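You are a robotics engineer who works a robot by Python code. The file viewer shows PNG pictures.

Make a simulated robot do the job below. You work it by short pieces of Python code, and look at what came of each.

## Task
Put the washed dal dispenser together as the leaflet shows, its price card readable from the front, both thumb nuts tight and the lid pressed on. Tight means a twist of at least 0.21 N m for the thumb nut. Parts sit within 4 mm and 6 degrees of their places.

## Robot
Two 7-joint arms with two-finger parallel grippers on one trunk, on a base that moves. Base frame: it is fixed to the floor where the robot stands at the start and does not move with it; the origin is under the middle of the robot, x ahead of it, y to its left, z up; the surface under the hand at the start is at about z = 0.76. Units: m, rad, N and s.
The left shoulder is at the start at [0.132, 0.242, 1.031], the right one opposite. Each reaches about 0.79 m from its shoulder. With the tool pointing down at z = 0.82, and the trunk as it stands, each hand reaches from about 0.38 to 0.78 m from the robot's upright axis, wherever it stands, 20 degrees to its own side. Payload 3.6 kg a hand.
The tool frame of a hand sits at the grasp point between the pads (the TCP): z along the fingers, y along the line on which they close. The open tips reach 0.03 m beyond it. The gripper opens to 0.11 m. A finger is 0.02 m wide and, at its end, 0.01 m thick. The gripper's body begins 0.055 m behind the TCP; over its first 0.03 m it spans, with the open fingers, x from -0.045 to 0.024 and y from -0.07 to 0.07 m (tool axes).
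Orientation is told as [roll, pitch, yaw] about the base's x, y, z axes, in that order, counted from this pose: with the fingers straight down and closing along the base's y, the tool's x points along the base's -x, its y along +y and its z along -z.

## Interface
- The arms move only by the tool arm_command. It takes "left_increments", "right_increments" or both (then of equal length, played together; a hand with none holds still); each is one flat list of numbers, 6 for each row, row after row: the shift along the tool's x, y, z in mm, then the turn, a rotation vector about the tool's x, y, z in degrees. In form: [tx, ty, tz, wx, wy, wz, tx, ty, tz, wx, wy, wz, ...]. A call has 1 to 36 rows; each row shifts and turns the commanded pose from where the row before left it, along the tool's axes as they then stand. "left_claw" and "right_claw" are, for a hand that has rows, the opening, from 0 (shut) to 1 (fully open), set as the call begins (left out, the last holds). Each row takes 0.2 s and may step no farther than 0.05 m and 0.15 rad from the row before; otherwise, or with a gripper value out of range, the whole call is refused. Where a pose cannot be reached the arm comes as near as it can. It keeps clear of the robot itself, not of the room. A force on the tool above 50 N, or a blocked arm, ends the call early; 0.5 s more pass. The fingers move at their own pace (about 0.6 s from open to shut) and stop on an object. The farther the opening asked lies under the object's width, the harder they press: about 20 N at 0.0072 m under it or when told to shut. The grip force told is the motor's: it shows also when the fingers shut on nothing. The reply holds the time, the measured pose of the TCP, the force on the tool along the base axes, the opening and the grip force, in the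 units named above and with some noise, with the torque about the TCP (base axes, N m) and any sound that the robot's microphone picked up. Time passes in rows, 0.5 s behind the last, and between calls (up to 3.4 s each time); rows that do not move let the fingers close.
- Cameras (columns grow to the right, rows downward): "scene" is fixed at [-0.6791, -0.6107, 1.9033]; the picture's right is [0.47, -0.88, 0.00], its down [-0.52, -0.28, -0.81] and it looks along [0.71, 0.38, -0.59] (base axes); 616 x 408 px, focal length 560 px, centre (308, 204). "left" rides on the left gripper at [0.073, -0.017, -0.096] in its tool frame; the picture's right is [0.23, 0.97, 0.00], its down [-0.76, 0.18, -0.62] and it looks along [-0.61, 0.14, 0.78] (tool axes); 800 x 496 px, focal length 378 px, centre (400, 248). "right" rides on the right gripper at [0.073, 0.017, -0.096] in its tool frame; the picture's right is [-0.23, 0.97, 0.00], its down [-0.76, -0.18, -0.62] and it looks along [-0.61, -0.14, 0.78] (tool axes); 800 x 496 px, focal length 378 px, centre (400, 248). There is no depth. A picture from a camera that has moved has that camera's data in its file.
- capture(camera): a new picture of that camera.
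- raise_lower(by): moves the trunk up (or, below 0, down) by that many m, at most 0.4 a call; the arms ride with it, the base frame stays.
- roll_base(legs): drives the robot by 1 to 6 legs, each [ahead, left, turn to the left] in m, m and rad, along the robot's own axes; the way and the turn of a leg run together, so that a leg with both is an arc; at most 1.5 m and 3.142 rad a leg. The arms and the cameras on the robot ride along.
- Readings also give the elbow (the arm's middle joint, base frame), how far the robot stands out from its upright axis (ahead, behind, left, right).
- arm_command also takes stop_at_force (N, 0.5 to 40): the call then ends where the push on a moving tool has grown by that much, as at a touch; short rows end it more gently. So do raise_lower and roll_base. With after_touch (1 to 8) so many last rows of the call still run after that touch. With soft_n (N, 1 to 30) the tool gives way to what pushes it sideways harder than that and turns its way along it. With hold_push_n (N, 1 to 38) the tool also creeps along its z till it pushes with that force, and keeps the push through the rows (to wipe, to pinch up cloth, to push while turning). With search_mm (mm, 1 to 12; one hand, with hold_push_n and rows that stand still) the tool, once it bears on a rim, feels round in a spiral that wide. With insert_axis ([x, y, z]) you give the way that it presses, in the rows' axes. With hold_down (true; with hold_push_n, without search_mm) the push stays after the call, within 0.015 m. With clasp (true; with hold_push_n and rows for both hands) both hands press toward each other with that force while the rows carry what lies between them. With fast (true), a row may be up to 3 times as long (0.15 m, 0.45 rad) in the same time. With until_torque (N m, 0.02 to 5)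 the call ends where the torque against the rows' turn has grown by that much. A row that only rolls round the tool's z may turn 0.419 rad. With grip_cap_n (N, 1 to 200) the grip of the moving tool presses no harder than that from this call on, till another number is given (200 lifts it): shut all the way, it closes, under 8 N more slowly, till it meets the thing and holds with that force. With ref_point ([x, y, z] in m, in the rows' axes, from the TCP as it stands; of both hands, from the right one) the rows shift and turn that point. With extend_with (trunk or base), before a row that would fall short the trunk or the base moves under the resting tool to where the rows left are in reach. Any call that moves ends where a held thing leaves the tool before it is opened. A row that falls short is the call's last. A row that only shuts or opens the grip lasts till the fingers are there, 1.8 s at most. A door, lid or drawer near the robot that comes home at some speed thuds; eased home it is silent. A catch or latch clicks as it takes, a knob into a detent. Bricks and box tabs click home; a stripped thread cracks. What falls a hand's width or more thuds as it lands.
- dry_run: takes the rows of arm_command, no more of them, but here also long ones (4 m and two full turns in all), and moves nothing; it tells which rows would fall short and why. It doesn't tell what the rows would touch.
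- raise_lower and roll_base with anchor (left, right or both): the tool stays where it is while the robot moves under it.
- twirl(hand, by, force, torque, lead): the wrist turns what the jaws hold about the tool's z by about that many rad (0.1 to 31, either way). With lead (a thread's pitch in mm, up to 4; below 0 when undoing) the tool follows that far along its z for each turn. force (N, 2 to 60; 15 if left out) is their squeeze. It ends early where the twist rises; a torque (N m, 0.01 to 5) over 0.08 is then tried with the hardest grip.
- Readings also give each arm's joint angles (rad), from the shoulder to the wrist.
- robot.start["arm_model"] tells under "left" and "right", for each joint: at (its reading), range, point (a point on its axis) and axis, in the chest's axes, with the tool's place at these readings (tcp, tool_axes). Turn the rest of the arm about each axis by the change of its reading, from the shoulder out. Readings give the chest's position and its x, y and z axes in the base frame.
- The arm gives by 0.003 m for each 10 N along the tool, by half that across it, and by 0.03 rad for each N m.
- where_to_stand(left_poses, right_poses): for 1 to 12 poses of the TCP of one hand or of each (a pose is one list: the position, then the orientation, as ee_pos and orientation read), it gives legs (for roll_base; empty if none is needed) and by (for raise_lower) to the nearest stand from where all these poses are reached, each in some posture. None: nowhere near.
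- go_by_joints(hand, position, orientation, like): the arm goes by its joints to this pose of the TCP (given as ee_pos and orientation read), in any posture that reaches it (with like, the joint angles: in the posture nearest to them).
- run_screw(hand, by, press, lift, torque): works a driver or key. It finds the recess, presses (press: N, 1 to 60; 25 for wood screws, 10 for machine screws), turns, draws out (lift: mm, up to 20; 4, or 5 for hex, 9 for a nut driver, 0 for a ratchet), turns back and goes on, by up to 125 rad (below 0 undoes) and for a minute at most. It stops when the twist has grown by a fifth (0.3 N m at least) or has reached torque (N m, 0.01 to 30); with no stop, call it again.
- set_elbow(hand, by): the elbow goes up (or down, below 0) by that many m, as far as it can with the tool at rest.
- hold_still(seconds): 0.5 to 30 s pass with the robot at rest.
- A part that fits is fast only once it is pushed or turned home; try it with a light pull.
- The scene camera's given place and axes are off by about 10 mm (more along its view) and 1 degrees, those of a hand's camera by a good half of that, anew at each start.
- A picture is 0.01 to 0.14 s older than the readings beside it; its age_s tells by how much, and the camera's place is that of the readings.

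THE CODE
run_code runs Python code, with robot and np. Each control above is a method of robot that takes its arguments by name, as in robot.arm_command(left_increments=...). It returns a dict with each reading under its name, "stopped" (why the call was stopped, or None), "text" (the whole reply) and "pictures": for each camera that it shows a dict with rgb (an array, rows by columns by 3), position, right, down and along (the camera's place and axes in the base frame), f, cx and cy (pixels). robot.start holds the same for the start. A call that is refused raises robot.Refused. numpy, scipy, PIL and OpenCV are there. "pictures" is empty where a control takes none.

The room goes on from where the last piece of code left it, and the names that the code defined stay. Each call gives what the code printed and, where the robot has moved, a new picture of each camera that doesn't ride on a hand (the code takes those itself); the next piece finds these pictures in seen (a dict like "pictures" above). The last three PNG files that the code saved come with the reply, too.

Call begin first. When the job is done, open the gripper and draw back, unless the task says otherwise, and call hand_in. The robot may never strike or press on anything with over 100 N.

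Request:
begin()

```text
The code runs in /workdir/runs/start0.
time_s: 0.0
left_ee_pos: [0.505, 0.2105, 1.0482]
left_orientation: [0.0, 0.001, 0.004]
left_force: [-0.2, 0.3, 0.0]
left_torque: [-0.02, 0.0, 0.03]
left_grip_width: 0.1102
left_grasp_force: 0.0
left_joint angles: [2.505, 0.757, -1.712, 1.758, 2.843, -2.206, 1.798]
left_elbow: [0.3337, 0.4341, 1.1684]
right_ee_pos: [0.3997, -0.0993, 1.0743]
right_orientation: [0.002, 0.003, 0.001]
right_force: [0.0, 0.8, -1.1]
right_torque: [-0.01, 0.01, -0.03]
right_grip_width: 0.1102
right_grasp_force: 0.1
right_joint angles: [2.531, 0.541, -1.482, 1.958, -1.637, 2.143, -2.388]
right_elbow: [0.3556, -0.3771, 1.2039]
trunk travel left (down, up): [-0.15, 0.613]
robot x, y, heading: [-0.0007, 0.0007, 0.005]
stands out: [0.56, 0.27, 0.504, 0.438]
chest position: [0.1131, 0.0001, 1.0371]
chest axes: [[0.9497, 0.0, -0.3132], [0.0, 1.0, 0.0], [0.3132, 0.0, 0.9497]]
at 0 s; pictures: scene
```

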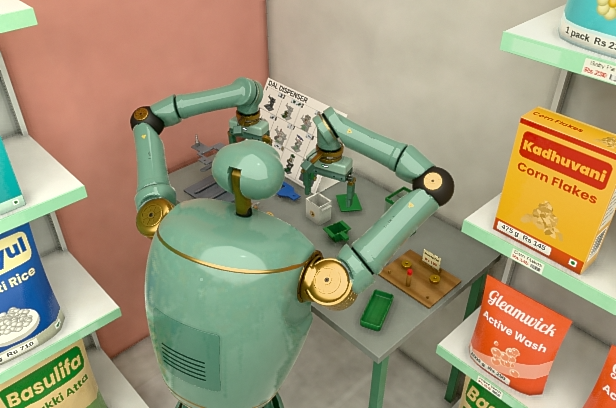

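```python
from PIL import Image
import cv2, json
print(robot.start.keys())
def save(p,name,scale=1):
    im=Image.fromarray(p['rgb'])
    if scale!=1: im=im.resize((int(im.width*scale),int(im.height*scale)),Image.LANCZOS)
    im.save(name)
L=robot.capture(camera='left'); R=robot.capture(camera='right')
print(L.keys()); print(L['text'])
save(L['pictures']['left'],'l.png',1.5); save(R['pictures']['right'],'r.png',1.5)
save(robot.start['pictures']['scene'],'s.png',2.5)
print({k:v for k,v in L['pictures']['left'].items() if k!='rgb'})
print(robot.start['arm_model'])
```

```text
dict_keys(['stopped', 'text', 'time_s', 'left_ee_pos', 'left_orientation', 'left_force', 'left_torque', 'left_grip_width', 'left_grasp_force', 'left_joint angles', 'left_elbow', 'right_ee_pos', 'right_orientation', 'right_force', 'right_torque', 'right_grip_width', 'right_grasp_force', 'right_joint angles', 'right_elbow', 'trunk travel left (down, up)', 'robot x, y, heading', 'stands out', 'chest position', 'chest axes', 'pictures', 'arm_model'])
dict_keys(['stopped', 'text', 'taken', 'pictures'])
taken
{'position': array([0.4319, 0.1926, 1.1447]), 'right': array([-2.269e-01,  9.739e-01, -8.000e-04]), 'down': array([0.7624, 0.1781, 0.622 ]), 'along': array([ 0.606 ,  0.1406, -0.783 ]), 'f': 378.5, 'cx': 400.0, 'cy': 248.0, 'age_s': 0.043}
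{'left': {'at': [2.50437, 0.75765, -1.71252, 1.75737, 2.84314, -2.20557, 1.79804], 'range': [[-1.15192, 2.96706], [-0.40143, 2.56563], [-2.56563, 2.56563], [0.03491, 2.51327], [-2.86234, 2.86234], [-2.86234, 2.86234], [-3.00197, 3.00197]], 'point': [[0.0192, 0.1736, 0.0001], [0.0192, 0.2417, 0.0001], [0.0596, 0.306, 0.0548], [0.1691, 0.4351, 0.1959], [0.2238, 0.374, 0.2471], [0.3077, 0.2106, 0.315], [0.325, 0.2106, 0.2628]], 'axis': [[0.0, -1.0, 0.0], [-0.8042, 0.0, 0.5944], [-0.4318, -0.6872, -0.5842], [0.7384, 0.1026, -0.6665], [-0.4289, 0.8342, -0.3467], [-0.9582, 0.1943, 0.2101], [-0.3137, 0.0003, 0.9495]], 'slides': [False, False, False, False, False, False, False], 'tcp': [0.3674, 0.2106, 0.1346], 'tool_axes': [[-0.9495, -0.0011, -0.3137], [-0.0009, 1.0, -0.0006], [0.3137, -0.0003, -0.9495]]}, 'right': {'at': [2.5309, 0.54123, -1.48196, 1.95808, -1.63677, 2.14414, -2.38674], 'range': [[-1.15192, 2.96706], [-0.40143, 2.56563], [-2.56563, 2.56563], [0.03491, 2.51327], [-2.86234, 2.86234], [-2.86234, 2.86234], [-3.00197, 3.00197]], 'point': [[0.0192, -0.1737, 0.0001], [0.0192, -0.2418, 0.0001], [0.0652, -0.29, 0.0658], [0.1789, -0.3776, 0.233], [0.1963, -0.2913, 0.273], [0.2001, -0.0984, 0.3065], [0.2173, -0.0984, 0.2543]], 'axis': [[0.0, -1.0, 0.0], [0.8197, 0.0, -0.5728], [0.491, -0.5151, 0.7025], [-0.8426, -0.0761, 0.5331], [0.0194, 0.985, 0.1712], [-0.4072, 0.6306, -0.6607], [0.3128, 0.0, -0.9498]], 'slides': [False, False, False, False, False, False, False], 'tcp': [0.2596, -0.0984, 0.126], 'tool_axes': [[-0.9498, -0.0002, -0.3128], [-0.0002, 1.0, 0.0], [0.3128, 0.0, -0.9498]]}}
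at 0 s; pictures: l.png, r.png, s.png
```

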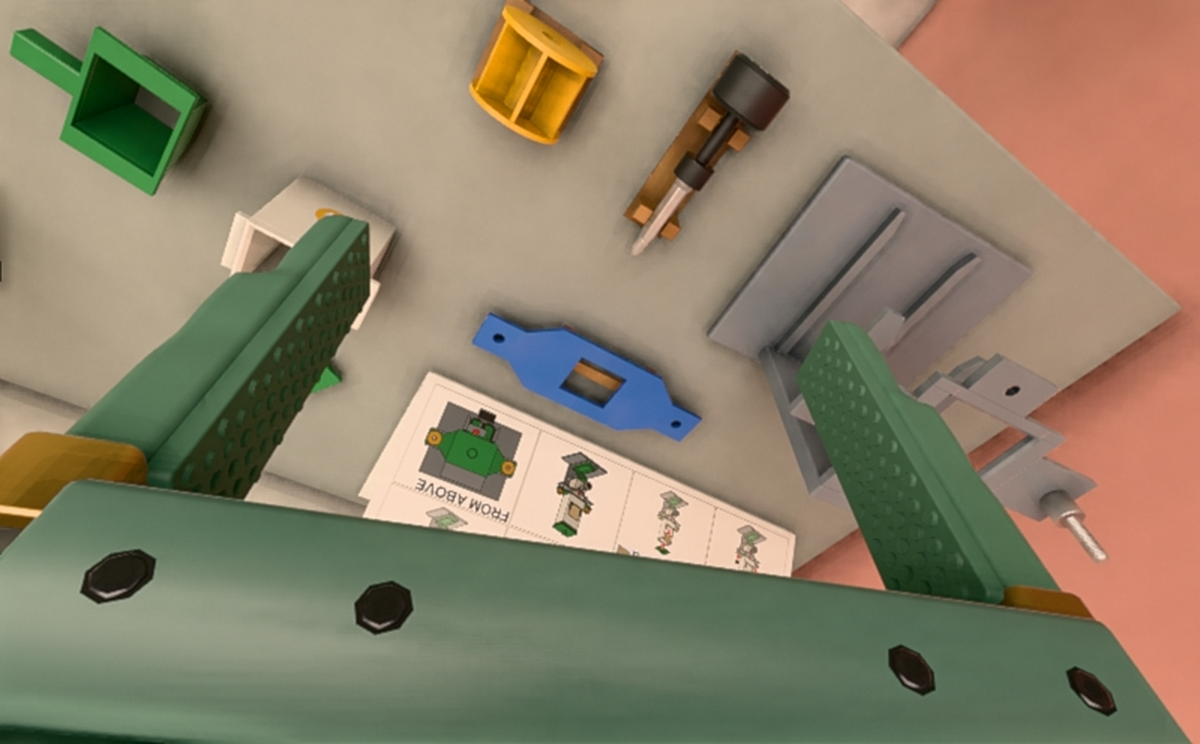

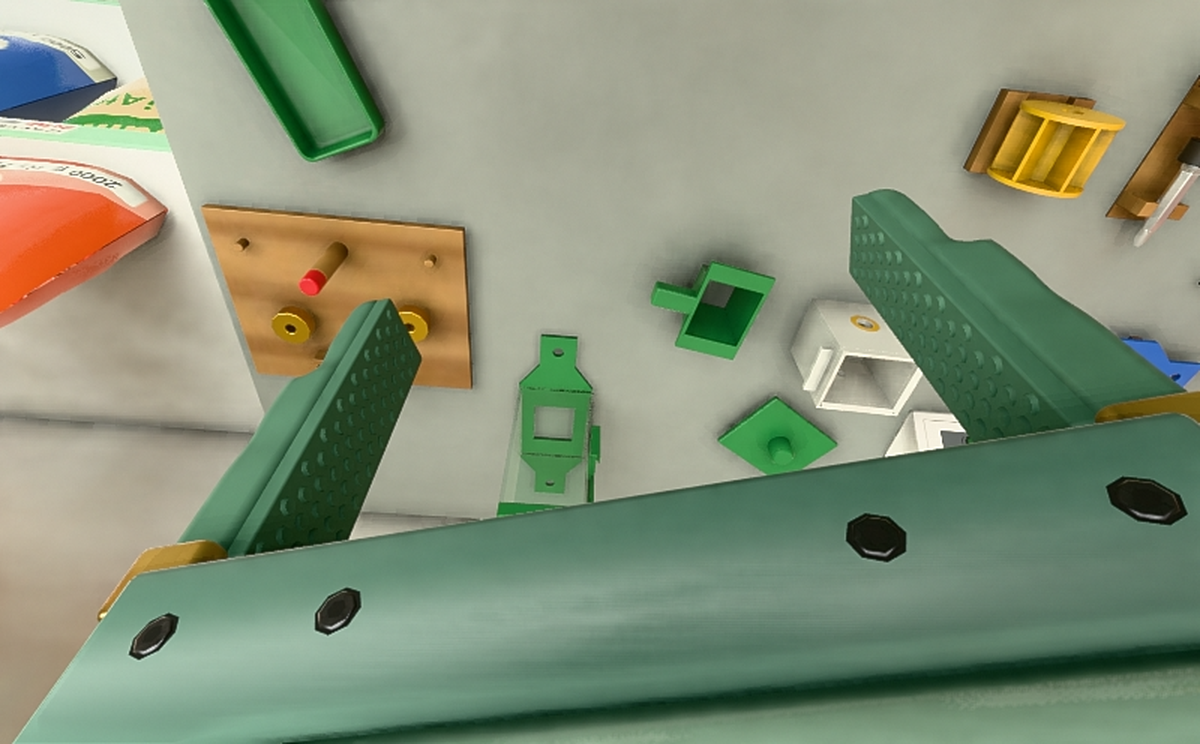

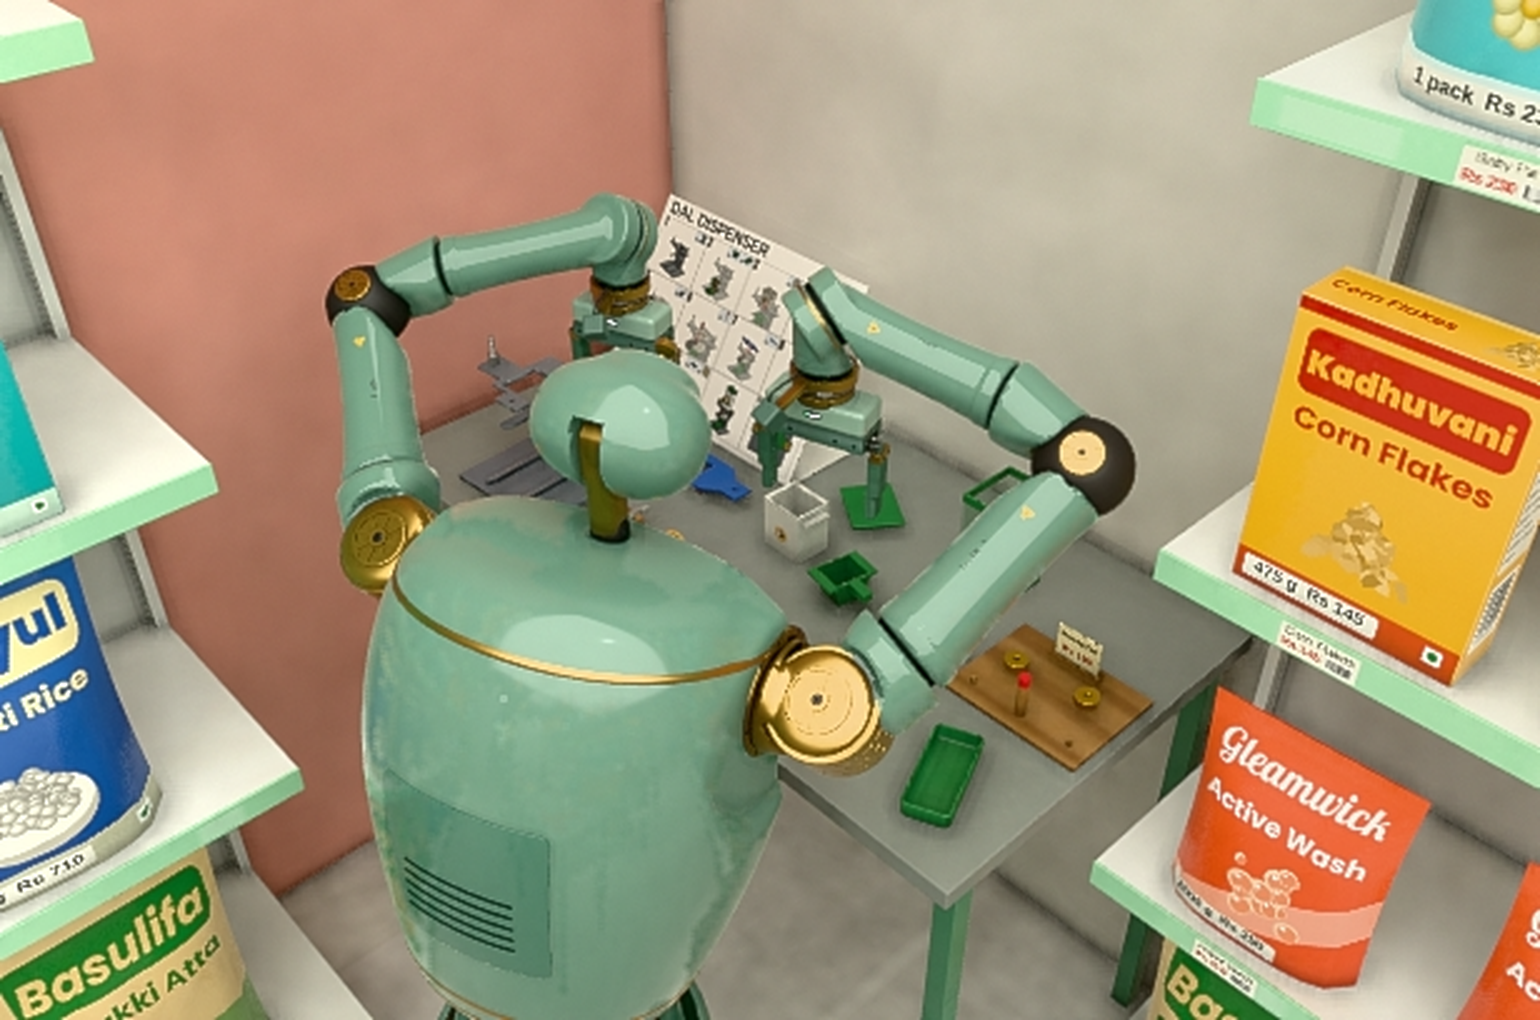

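```python
from scipy.spatial.transform import Rotation as Rot, Slerp
np.set_printoptions(precision=4,suppress=True,linewidth=160)
R0=np.diag([-1.,1,-1])
def Rof(rpy): return Rot.from_euler('xyz',rpy).as_matrix()@R0
def Rd(r=0,p=0,y=0): return Rof(np.radians([r,p,y]))
def rpyof(R): return Rot.from_matrix(R@R0.T).as_euler('xyz')
S={'last':robot.start}
CMD={h:(np.array(robot.start[h+'_ee_pos']),Rof(robot.start[h+'_orientation'])) for h in('left','right')}
def upd(r):
    if 'left_ee_pos' in r: S['last']=r
    return r
def pose(h):
    r=S['last']; return np.array(r[h+'_ee_pos']),Rof(r[h+'_orientation'])
def brief(r,h):
    print(h,'t',r.get('time_s'),'pos',r[h+'_ee_pos'],'rpy',np.degrees(r[h+'_orientation']).round(1),'F',r[h+'_force'],'T',r[h+'_torque'],'w',r[h+'_grip_width'],'gf',r[h+'_grasp_force'],'stopped:',r['stopped'])
def rows_to(p0,Ra,p1,Rb,step=0.03,astep=0.12,nmin=1):
    rv=Rot.from_matrix(Ra.T@Rb).as_rotvec()
    n=max(nmin,int(np.ceil(np.linalg.norm(p1-p0)/step)),int(np.ceil(np.linalg.norm(rv)/astep)))
    rows=[];Rc=Ra.copy();d=(p1-p0)/n
    for i in range(n):
        rows.append(np.r_[Rc.T@d*1000,np.degrees(rv/n)])
        Rc=Rc@Rot.from_rotvec(rv/n).as_matrix()
    return rows
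def flat(rows): return [float(x) for r in rows for x in r]
def dry(h,p,R,p0=None):
    a,b=pose(h)
    r=robot.dry_run(**{h+'_increments':flat(rows_to(a,b,np.array(p,float),R,0.045,0.14))})
    return r['text']
def move(h,p=None,R=None,step=0.03,astep=0.12,claw=None,quiet=False,extra=0,**kw):
    a,b=pose(h)
    p=a if p is None else np.array(p,float); R=b if R is None else R
    rows=rows_to(a,b,p,R,step,astep)+[np.zeros(6)]*extra
    for i in range(0,len(rows),36):
        args={h+'_increments':flat(rows[i:i+36])}
        if claw is not None: args[h+'_claw']=claw
        r=upd(robot.arm_command(**args,**kw))
        if r['stopped']: break
    if not quiet: brief(r,h)
    return r
PICS={}
def cap(h,name=None,scale=1.5,rot=True):
    p=robot.capture(camera=h)['pictures'][h]
    p=dict(p); p['tool']=pose(h) if h!='scene' else None
    if name:
        PICS[name]=p
        im=Image.fromarray(p['rgb'])
        if rot and h!='scene': im=im.rotate(180)
        im=im.resize((int(im.width*scale),int(im.height*scale)),Image.LANCZOS); im.save(name+'.png')
    return p
print(dry('left',[0.50,0.17,1.10],Rd(0,-45,-10)))
r=move('left',[0.50,0.17,1.10],Rd(0,-45,-10))
print(r['text']); print(r['pictures'].keys())
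cap('left','a1',2)
```

```text
every row is in reach
left t 2.0 pos [0.4977, 0.1696, 1.0996] rpy [ -0.1 -45.2 -10. ] F [-0.2, 0.1, -0.1] T [0.05, -0.01, 0.01] w 0.1102 gf 0.1 stopped: None
time_s: 2.0
left_ee_pos: [0.4977, 0.1696, 1.0996]
left_orientation: [-0.001, -0.789, -0.175]
left_force: [-0.2, 0.1, -0.1]
left_torque: [0.05, -0.01, 0.01]
left_grip_width: 0.1102
left_grasp_force: 0.1
left_joint angles: [2.456, 0.89, -1.396, 2.244, 2.091, -1.864, 1.808]
left_elbow: [0.3119, 0.4655, 1.1539]
right_ee_pos: [0.4, -0.0995, 1.0745]
right_orientation: [0.002, 0.003, 0.001]
right_force: [-0.2, -0.4, 0.2]
right_torque: [-0.01, -0.02, 0.03]
right_grip_width: 0.1102
right_grasp_force: 0.1
right_joint angles: [2.531, 0.541, -1.484, 1.957, -1.637, 2.145, -2.389]
right_elbow: [0.3556, -0.3771, 1.2039]
left joints allow a turn about the tool's z of: [5.411, -1.222]
trunk travel left (down, up): [-0.15, 0.613]
robot x, y, heading: [-0.0007, 0.0007, 0.005]
stands out: [0.537, 0.27, 0.532, 0.438]
chest position: [0.1131, 0.0, 1.0371]
chest axes: [[0.9497, 0.0, -0.3132], [0.0, 1.0, 0.0], [0.3132, 0.0, 0.9497]]
dict_keys([])
at 2 s; pictures: scene, a1.png
```

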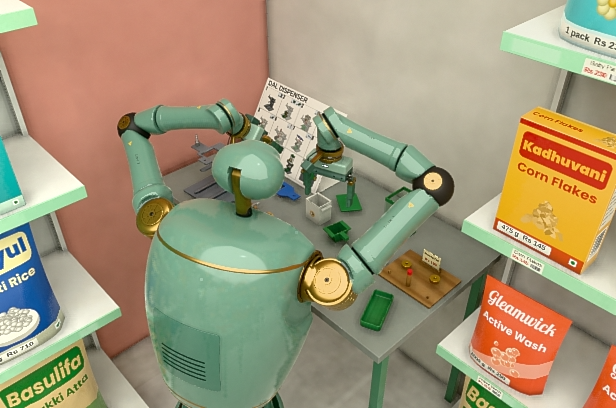

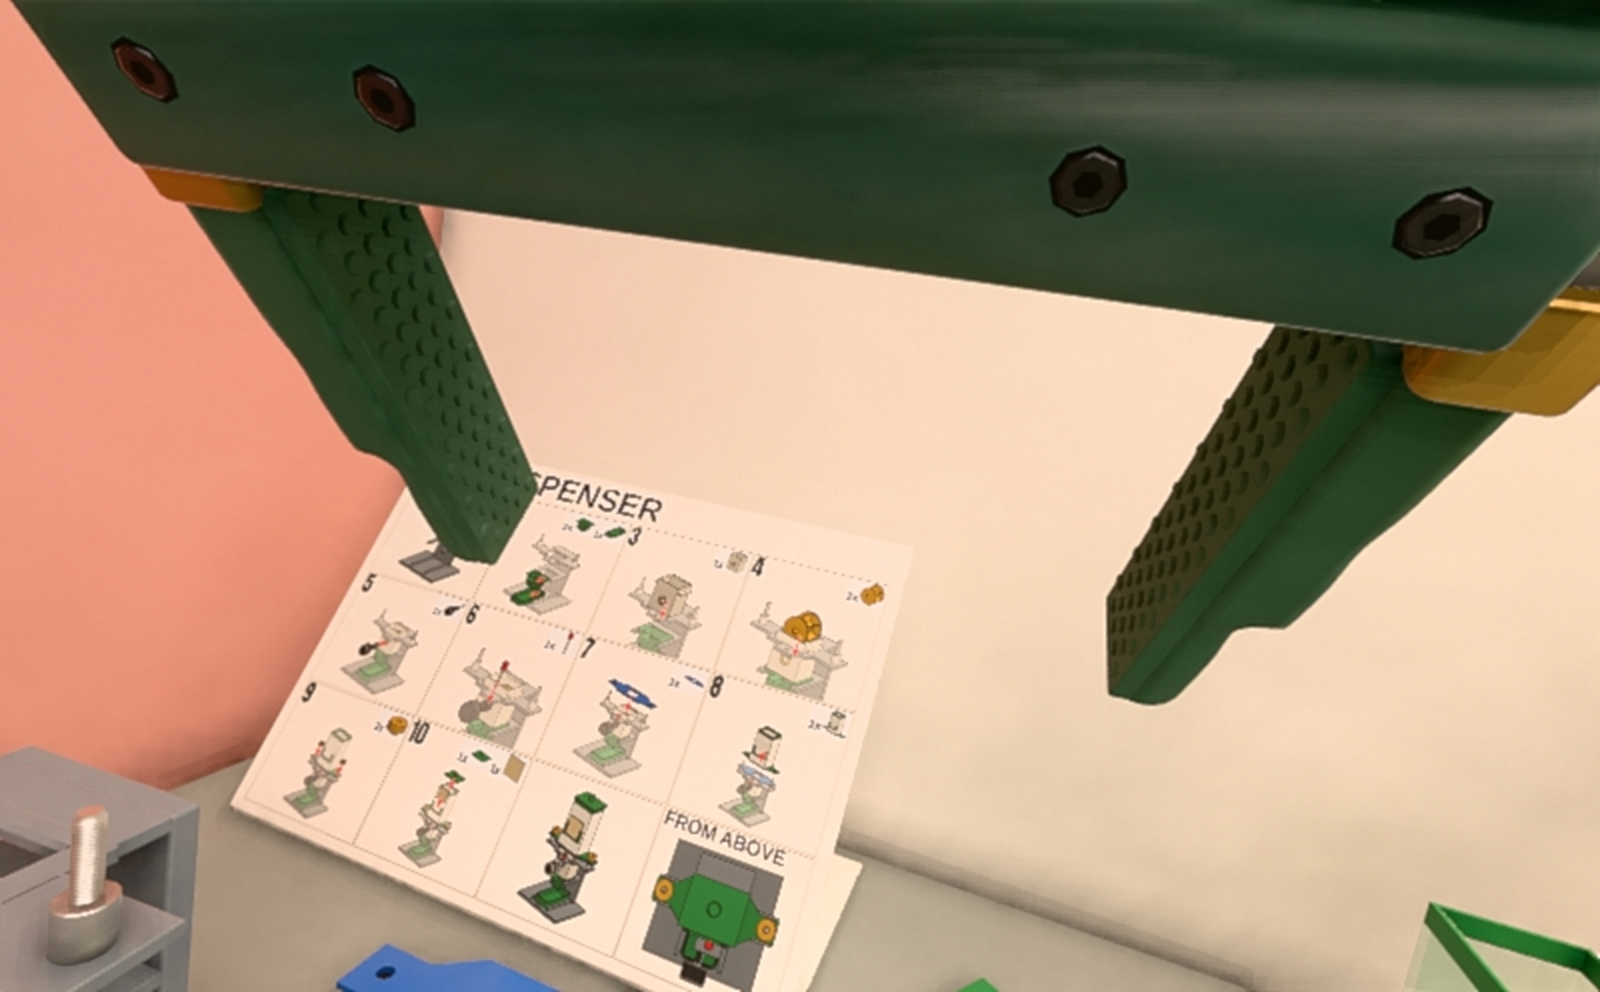

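```python
def ray(p,u,v):
    d=np.array(p['along'])+np.array(p['right'])*(u-p['cx'])/p['f']+np.array(p['down'])*(v-p['cy'])/p['f']
    return np.array(p['position']),d/np.linalg.norm(d)
def unrot(u,v,scale): return 800-u/scale,496-v/scale
def onz(p,u,v,z):
    o,d=ray(p,u,v); return o+d*(z-o[2])/d[2]
def proj(p,X):
    d=np.asarray(X,float)-np.array(p['position'])
    z=d@np.array(p['along'])
    return np.stack([p['cx']+p['f']*(d@np.array(p['right']))/z,p['cy']+p['f']*(d@np.array(p['down']))/z],-1)
def tri(obs):
    A=np.zeros((3,3));b=np.zeros(3)
    for o,d in obs:
        M=np.eye(3)-np.outer(d,d);A+=M;b+=M@o
    X=np.linalg.solve(A,b)
    return X,[float(np.linalg.norm(np.cross(X-o,d))) for o,d in obs]
p=PICS['a1'];sc=robot.start['pictures']['scene'];l0=L['pictures']['left'];r0=R['pictures']['right']
print('BL',onz(p,*unrot(232,805,2),0.76), onz(l0,797/1.5,533/1.5,0.76), 'BR',onz(l0,430/1.5,372/1.5,0.76))
print('TR',tri([ray(p,*unrot(913,547,2)),ray(sc,868/2.5,288/2.5)]))
print('stud top',tri([ray(p,*unrot(90,812,2)),ray(l0,1103/1.5,557/1.5)]))
for n,uv in dict(base1=(845,157),base2=(1030,270),base3=(708,335),blueL=(498,338),blueR=(676,424),knob=(750,90),rotor=(535,85),spout=(135,110)).items(): print(n,onz(l0,uv[0]/1.5,uv[1]/1.5,0.765))
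for n,uv in dict(tray=(345,145),pin=(338,250),nut1=(292,325),nut2=(410,325),hopper=(555,420),lid=(778,440),housing=(860,350),spout=(725,300),rotor=(1040,140)).items(): print(n,onz(r0,uv[0]/1.5,uv[1]/1.5,0.77))
```

```text
BL [0.9077 0.5325 0.76  ] [0.9032 0.5279 0.76  ] BR [0.7631 0.1184 0.76  ]
TR (array([0.8866, 0.0715, 1.0282]), [0.006305648696598644, 0.00630564869659849])
stud top (array([0.4457, 0.2287, 1.0993]), [0.026092368263525453, 0.026092368263525574])
base1 [0.5137 0.3765 0.765 ]
base2 [0.5579 0.5515 0.765 ]
base3 [0.6685 0.3375 0.765 ]
blueL [0.7102 0.1718 0.765 ]
blueR [0.7694 0.3428 0.765 ]
knob [0.4901 0.3002 0.765 ]
rotor [0.5172 0.1715 0.765 ]
spout [ 0.5881 -0.0699  0.765 ]
tray [ 0.4046 -0.2797  0.77  ]
pin [ 0.4745 -0.324   0.77  ]
nut1 [ 0.5284 -0.3968  0.77  ]
nut2 [ 0.551  -0.2998  0.77  ]
hopper [ 0.6843 -0.2109  0.77  ]
lid [ 0.7607 -0.0028  0.77  ]
housing [0.6643 0.0709 0.77  ]
spout [ 0.5867 -0.0389  0.77  ]
rotor [0.5088 0.181  0.77  ]
at 2 s; pictures: none, as the robot has not moved
```

```python
r=move('left',[0.52,0.36,1.15],Rd(0,-25,0))
cap('left','a2',2)
r=move('left',[0.60,0.26,1.15],Rd(0,-25,10))
cap('left','a3',2)
```

```text
left t 4.4 pos [0.5225, 0.3608, 1.1514] rpy [  0.2 -24.9  -0.2] F [0.4, -0.2, 0.8] T [-0.04, 0.01, 0.0] w 0.1102 gf 0.1 stopped: None
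left t 5.8 pos [0.5996, 0.2608, 1.152] rpy [  0.1 -24.9  10.1] F [-0.3, -0.3, 0.3] T [0.0, 0.02, 0.07] w 0.1102 gf 0.1 stopped: None
at 6 s; pictures: scene, a2.png, a3.png
```

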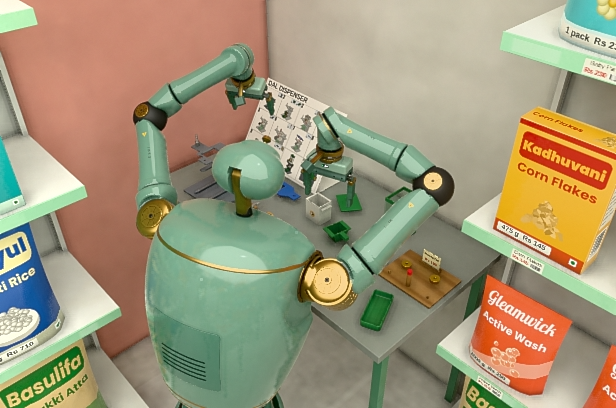

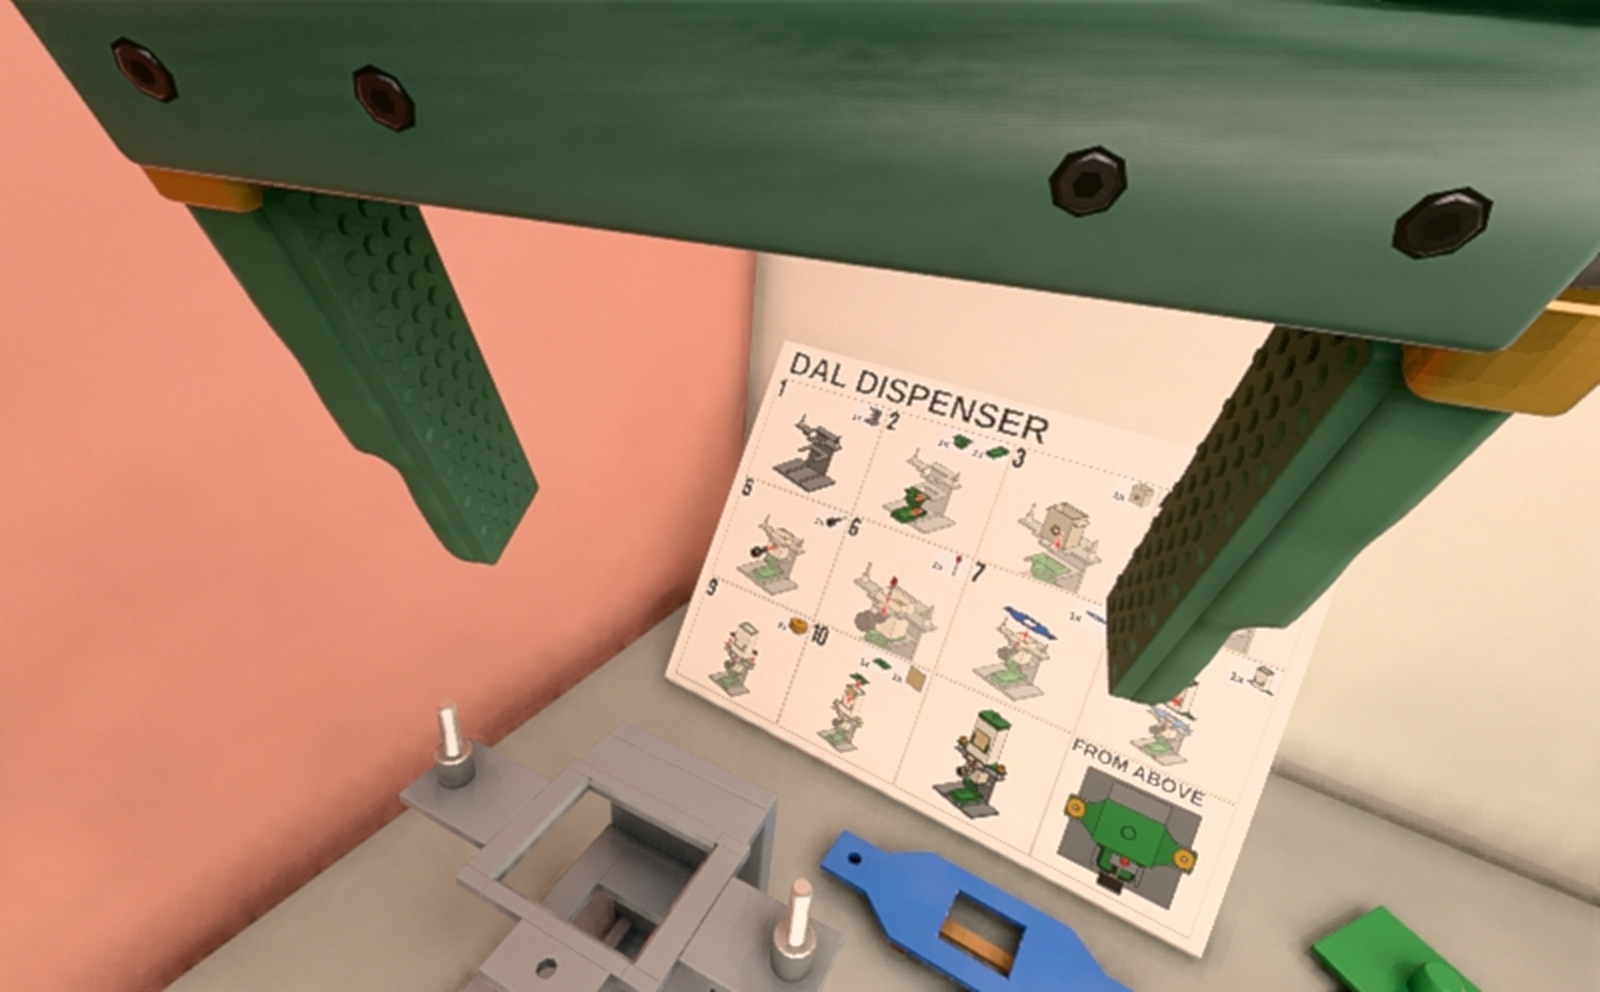

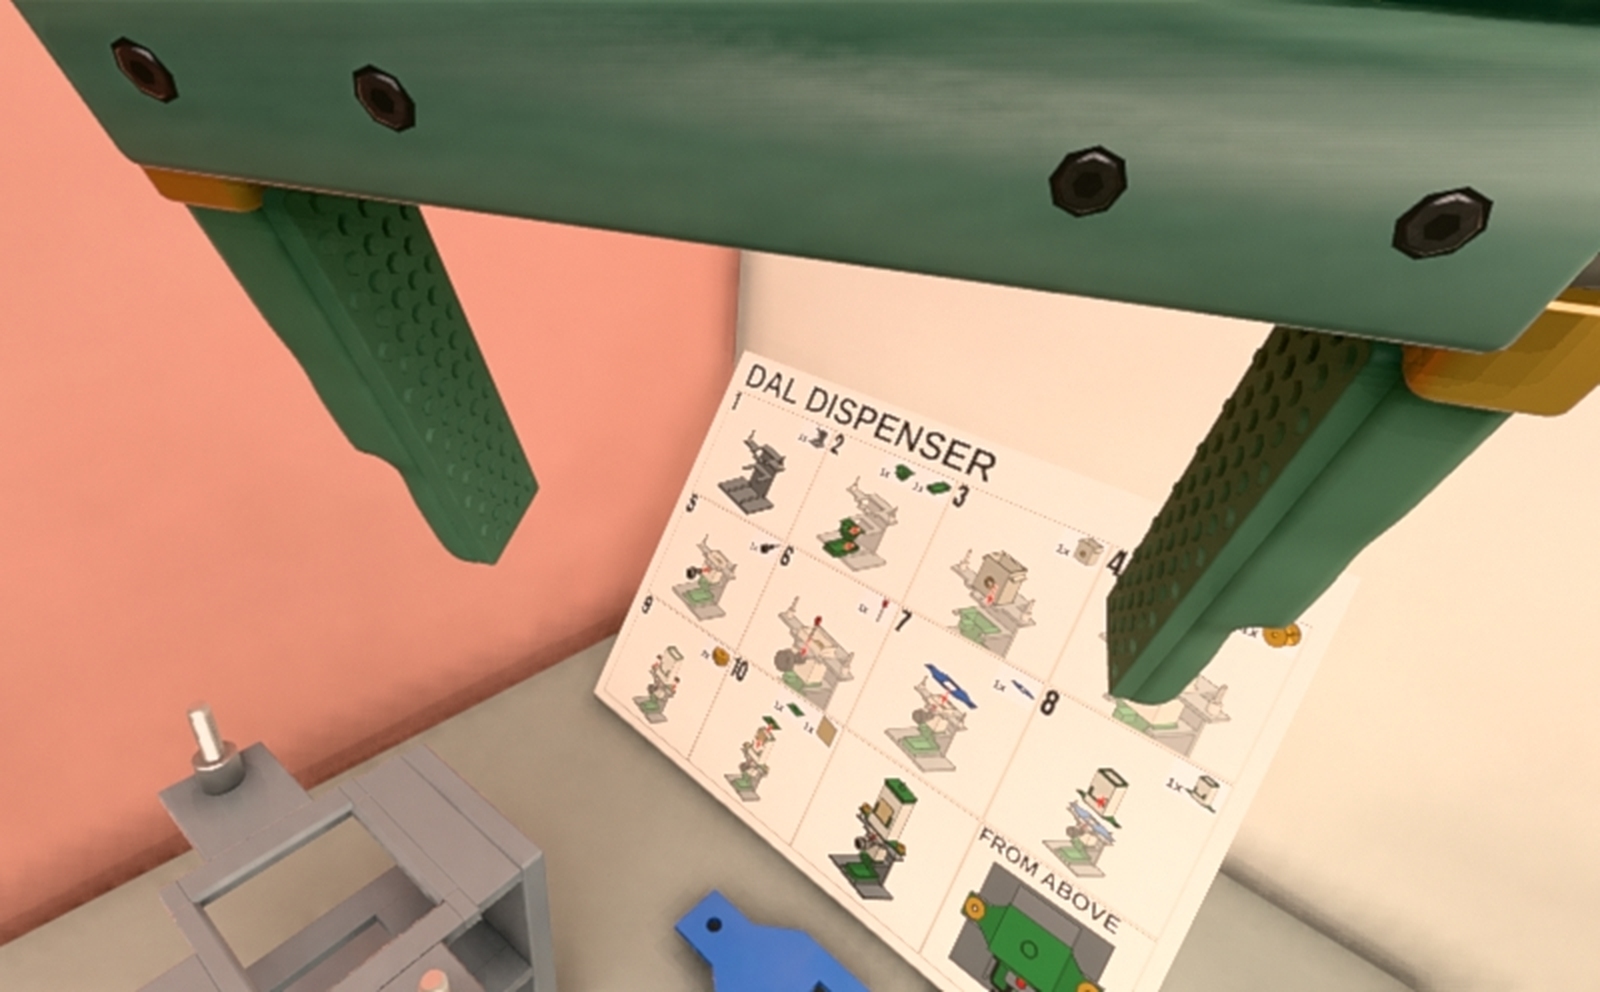

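```python
def rr(n,u,v,s=2): return ray(PICS[n],*unrot(u,v,s))
print('studL',tri([rr('a2',447,707),rr('a3',199,710),ray(l0,1103/1.5,557/1.5)]))
print('studR',tri([rr('a2',801,886),rr('a3',432,980),rr('a1',90,812)]))
print('TL',tri([rr('a2',786,342),rr('a3',745,350)]))
print('BL',tri([rr('a2',666,677),rr('a3',595,692),rr('a1',232,805)]))
print('TR',tri([rr('a3',1360,578),rr('a1',913,547)]))
print('BR',tri([rr('a2',1200,955),ray(l0,430/1.5,372/1.5)]))
print('wallcorner',onz(PICS['a2'],*unrot(690,600,2),0.76))
```

```text
studL (array([0.6322, 0.5208, 0.965 ]), [0.000757606389354267, 0.0007766832116735713, 0.0015153505242034553])
studR (array([0.5888, 0.356 , 0.9666]), [0.00028142510189153115, 0.0009759149664968097, 0.0012157306362590235])
TL (array([1.0196, 0.465 , 1.0358]), [0.0012045320809999998, 0.0012045320810004185])
BL (array([0.8833, 0.5153, 0.7768]), [0.0008177600911433855, 0.001003248426862296, 0.0006806457711511525])
TR (array([0.8842, 0.0752, 1.0343]), [0.00046889120443165046, 0.0004688912044313836])
BR (array([0.7512, 0.1211, 0.7727]), [0.0007996028441785896, 0.0007996028441787629])
wallcorner [1.0154 0.5395 0.76  ]
at 6 s; pictures: none, as the robot has not moved
```

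```python
CAMT={'left':dict(p=np.array([0.073,-0.017,-0.096])),'right':dict(p=np.array([0.073,0.017,-0.096]))}
for h,pp,st in(('left',l0,robot.start),('right',r0,robot.start)):
    Rt=Rof(st[h+'_orientation']);pt=np.array(st[h+'_ee_pos'])
    CAMT[h]['R']=Rt.T@np.c_[pp['right'],pp['down'],pp['along']]
    CAMT[h]['p']=Rt.T@(pp['position']-pt)
print(CAMT)
def lookpos(h,X,R,d,uv=(400,160)):
    dc=np.array([(uv[0]-400)/378.5,(uv[1]-248)/378.5,1]);dc/=np.linalg.norm(dc)
    dw=R@CAMT[h]['R']@dc
    cam=np.array(X)-d*dw
    return cam-R@CAMT[h]['p'],cam
BL=np.array([0.8833,0.5153,0.7768]);BR=np.array([0.7512,0.1211,0.7727]);TL=np.array([1.0196,0.465,1.0358]);TR=np.array([0.8842,0.0752,1.0343])
def lf(a,b): return TL+(TR-TL)*a+(BL-TL)*b
nrm=np.cross(BL-TL,TR-TL);nrm/=np.linalg.norm(nrm);print(nrm)
views={}
for n,(a,b,pit,d) in dict(v1=(0.27,0.27,-35,0.21),v2=(0.72,0.27,-35,0.2),v3=(0.27,0.55,-20,0.21),v4=(0.72,0.55,-25,0.2),v5=(0.27,0.82,-8,0.22),v6=(0.72,0.82,-15,0.2)).items():
    Rv=Rd(0,pit,-25);p,c=lookpos('left',lf(a,b),Rv,d)
    tips=[p+Rv@np.array([0,s*0.065,0.03]) for s in(-1,1)]
    views[n]=(p,Rv);print(n,p,c,[round(float((t-TL)@nrm),3) for t in tips],dry('left',p,Rv))
```

```text
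{'left': {'p': array([ 0.0733, -0.0176, -0.0964]), 'R': array([[ 0.223 , -0.7625, -0.6073],
       [ 0.9748,  0.175 ,  0.1382],
       [ 0.001 , -0.6228,  0.7824]])}, 'right': {'p': array([ 0.0723,  0.0167, -0.0949]), 'R': array([[-0.2285, -0.7605, -0.6078],
       [ 0.9736, -0.1773, -0.1441],
       [ 0.0018, -0.6246,  0.7808]])}}
[-0.8245  0.2845  0.4891]
v1 [0.8859 0.3989 1.0334] [0.7739 0.4317 1.0704] [0.069, 0.057] left hand would fall short: row 6, 7, 8 (row 6: the arm is stretched; short by 0.041 m and 0.07 rad; no clear posture reaches the last pose from here; it does with the base 0.2 m ahead and 0.0 to the left; with extend_with the robot looks for a place from which the rows are in reach)
v2 [0.8332 0.2207 1.0277] [0.7212 0.2535 1.0647] [0.059, 0.047] left hand would fall short: row 6 (row 6: the arm is stretched; short by 0.026 m and 0.052 rad; no clear posture reaches the last pose from here; it does with the base 0.1 m ahead and 0.0 to the left; it does with the tool turned by [0.122, -0.471, 0.209] rad about the base axes; with extend_with the robot looks for a place from which the rows are in reach)
v3 [0.8657 0.4046 0.9755] [0.7659 0.4317 1.0411] [0.063, 0.052] left hand would fall short: row 5, 6, 7, 8 (row 5: the arm is stretched; short by 0.005 m and 0.0 rad; no clear posture reaches the last pose from here; it does with the base 0.2 m ahead and 0.0 to the left; with extend_with the robot looks for a place from which the rows are in reach)
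v4 [0.8057 0.2298 0.9641] [0.7011 0.2591 1.0206] [0.056, 0.044] left hand would fall short: row 7 (row 7: the arm is stretched; short by 0.011 m and 0.017 rad; the last pose is in reach with the trunk moved by -0.05 m; with extend_with the robot looks for a place from which the rows are in reach)
v5 [0.84   0.4119 0.9216] [0.7547 0.4323 1.0069] [0.065, 0.053] left hand would fall short: row 6, 7, 8, 9 (row 6: the arm is stretched; short by 0.017 m and 0.035 rad; no clear posture reaches the last pose from here; it does with the base 0.2 m ahead and 0.0 to the left; with extend_with the robot looks for a place from which the rows are in reach)
v6 [0.7808 0.2378 0.9009] [0.6866 0.2623 0.9751] [0.051, 0.039] left hand would fall short: row 7 (row 7: the arm is stretched; short by 0.005 m and 0.017 rad; the last pose is in reach with the trunk moved by -0.05 m; with extend_with the robot looks for a place from which the rows are in reach)
at 6 s; pictures: scene
```

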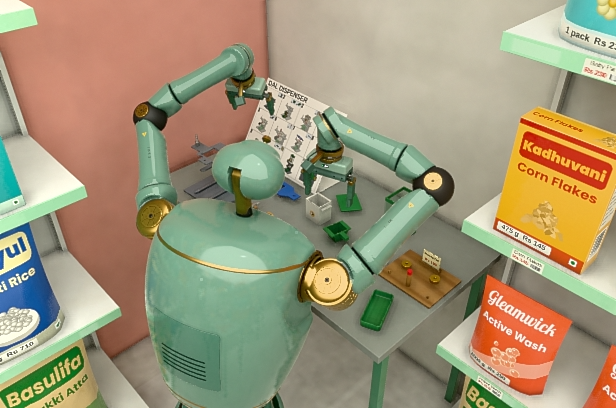

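```python
print('table corners',onz(sc,948/2.5,893/2.5,0.765),onz(sc,785/2.5,770/2.5,0.765),onz(l0,1180/1.5,310/1.5,0.765),onz(l0,845/1.5,0,0.765))
def rect(p,a0,a1,b0,b1,ppm=5.0):
    W=int(0.414*1000*ppm*(a1-a0));H=int(0.296*1000*ppm*(b1-b0))
    a,b=np.meshgrid(np.linspace(a0,a1,W),np.linspace(b0,b1,H))
    X=TL+a[...,None]*(TR-TL)+b[...,None]*(BL-TL)
    uv=proj(p,X).astype(np.float32)-0.5
    return cv2.remap(p['rgb'],uv[...,0],uv[...,1],cv2.INTER_LANCZOS4)
views={}
for n,(a,b,pit,d,v) in dict(v1=(0.27,0.27,-55,0.27,80),v2=(0.72,0.27,-55,0.21,80),v3=(0.27,0.55,-45,0.25,80),v4=(0.72,0.55,-45,0.19,80),v5=(0.27,0.82,-35,0.25,80),v6=(0.72,0.82,-35,0.2,80)).items():
    Rv=Rd(0,pit,-10);p,c=lookpos('left',lf(a,b),Rv,d,(400,v))
    tips=[p+Rv@np.array([0,s*0.065,0.03]) for s in(-1,1)]
    views[n]=(p,Rv);print(n,p,c,[round(float((t-TL)@nrm),3) for t in tips],dry('left',p,Rv)[:120])
```

```text
table corners [ 0.1996 -0.3465  0.765 ] [ 0.2703 -0.1263  0.765 ] [0.5616 0.6901 0.765 ] [0.4346 0.3342 0.765 ]
v1 [0.8176 0.3987 1.0657] [0.6954 0.4024 1.061 ] [0.124, 0.142] every row is in reach
v2 [0.8124 0.2169 1.0438] [0.6902 0.2205 1.0391] [0.066, 0.083] every row is in reach
v3 [0.8156 0.4076 1.0042] [0.6944 0.4111 1.0206] [0.099, 0.117] every row is in reach
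v4 [0.806  0.2265 0.9729] [0.6848 0.23   0.9893] [0.04, 0.058] every row is in reach
v5 [0.7993 0.4175 0.949 ] [0.6826 0.4202 0.986 ] [0.09, 0.108] every row is in reach
v6 [0.7761 0.2383 0.9157] [0.6594 0.241  0.9527] [0.042, 0.06] every row is in reach
at 6 s; pictures: scene
```

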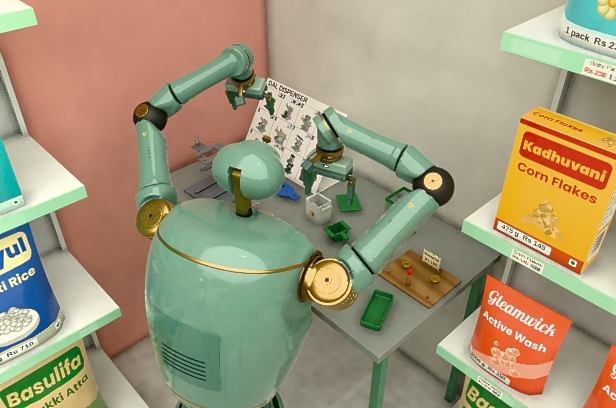

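```python
for n in['v1','v3']:
    r=move('left',*views[n],extra=1,stop_at_force=None) if False else move('left',*views[n],extra=1)
    PICS[n]=cap('left')
move('left',*views['v1'])
for n in['v2','v4']:
    r=move('left',*views[n],extra=1)
    PICS[n]=cap('left')
Image.fromarray(rect(PICS['v1'],0,0.52,0.05,0.42,7)).save('p1.png')
Image.fromarray(rect(PICS['v2'],0.48,1,0.05,0.42,7)).save('p2.png')
Image.fromarray(rect(PICS['v3'],0,0.52,0.36,1,6)).save('p3.png')
```

```text
left t 8.4 pos [0.8186, 0.3953, 1.066] rpy [ -0.1 -54.9 -10. ] F [-0.2, -0.1, -0.6] T [-0.02, 0.01, -0.02] w 0.1102 gf 0.0 stopped: None
left t 9.7 pos [0.8153, 0.4074, 1.0015] rpy [  0.1 -45.3 -10.3] F [0.4, 0.3, 0.2] T [0.02, 0.02, 0.05] w 0.1102 gf 0.2 stopped: None
left t 10.7 pos [0.817, 0.3993, 1.0675] rpy [ -0.3 -54.9  -9.9] F [-0.8, 0.0, 0.4] T [0.0, 0.01, -0.02] w 0.1102 gf 0.1 stopped: None
left t 12.7 pos [0.8124, 0.2174, 1.0431] rpy [ -0.2 -54.9  -9.6] F [0.8, -0.7, -0.6] T [-0.02, 0.0, 0.0] w 0.1102 gf 0.0 stopped: None
left t 13.9 pos [0.8082, 0.2274, 0.9709] rpy [  0.4 -45.3 -10.3] F [0.0, 0.4, 1.1] T [0.02, -0.02, 0.01] w 0.1102 gf 0.0 stopped: None
at 14 s; pictures: scene, p1.png, p2.png, p3.png
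```

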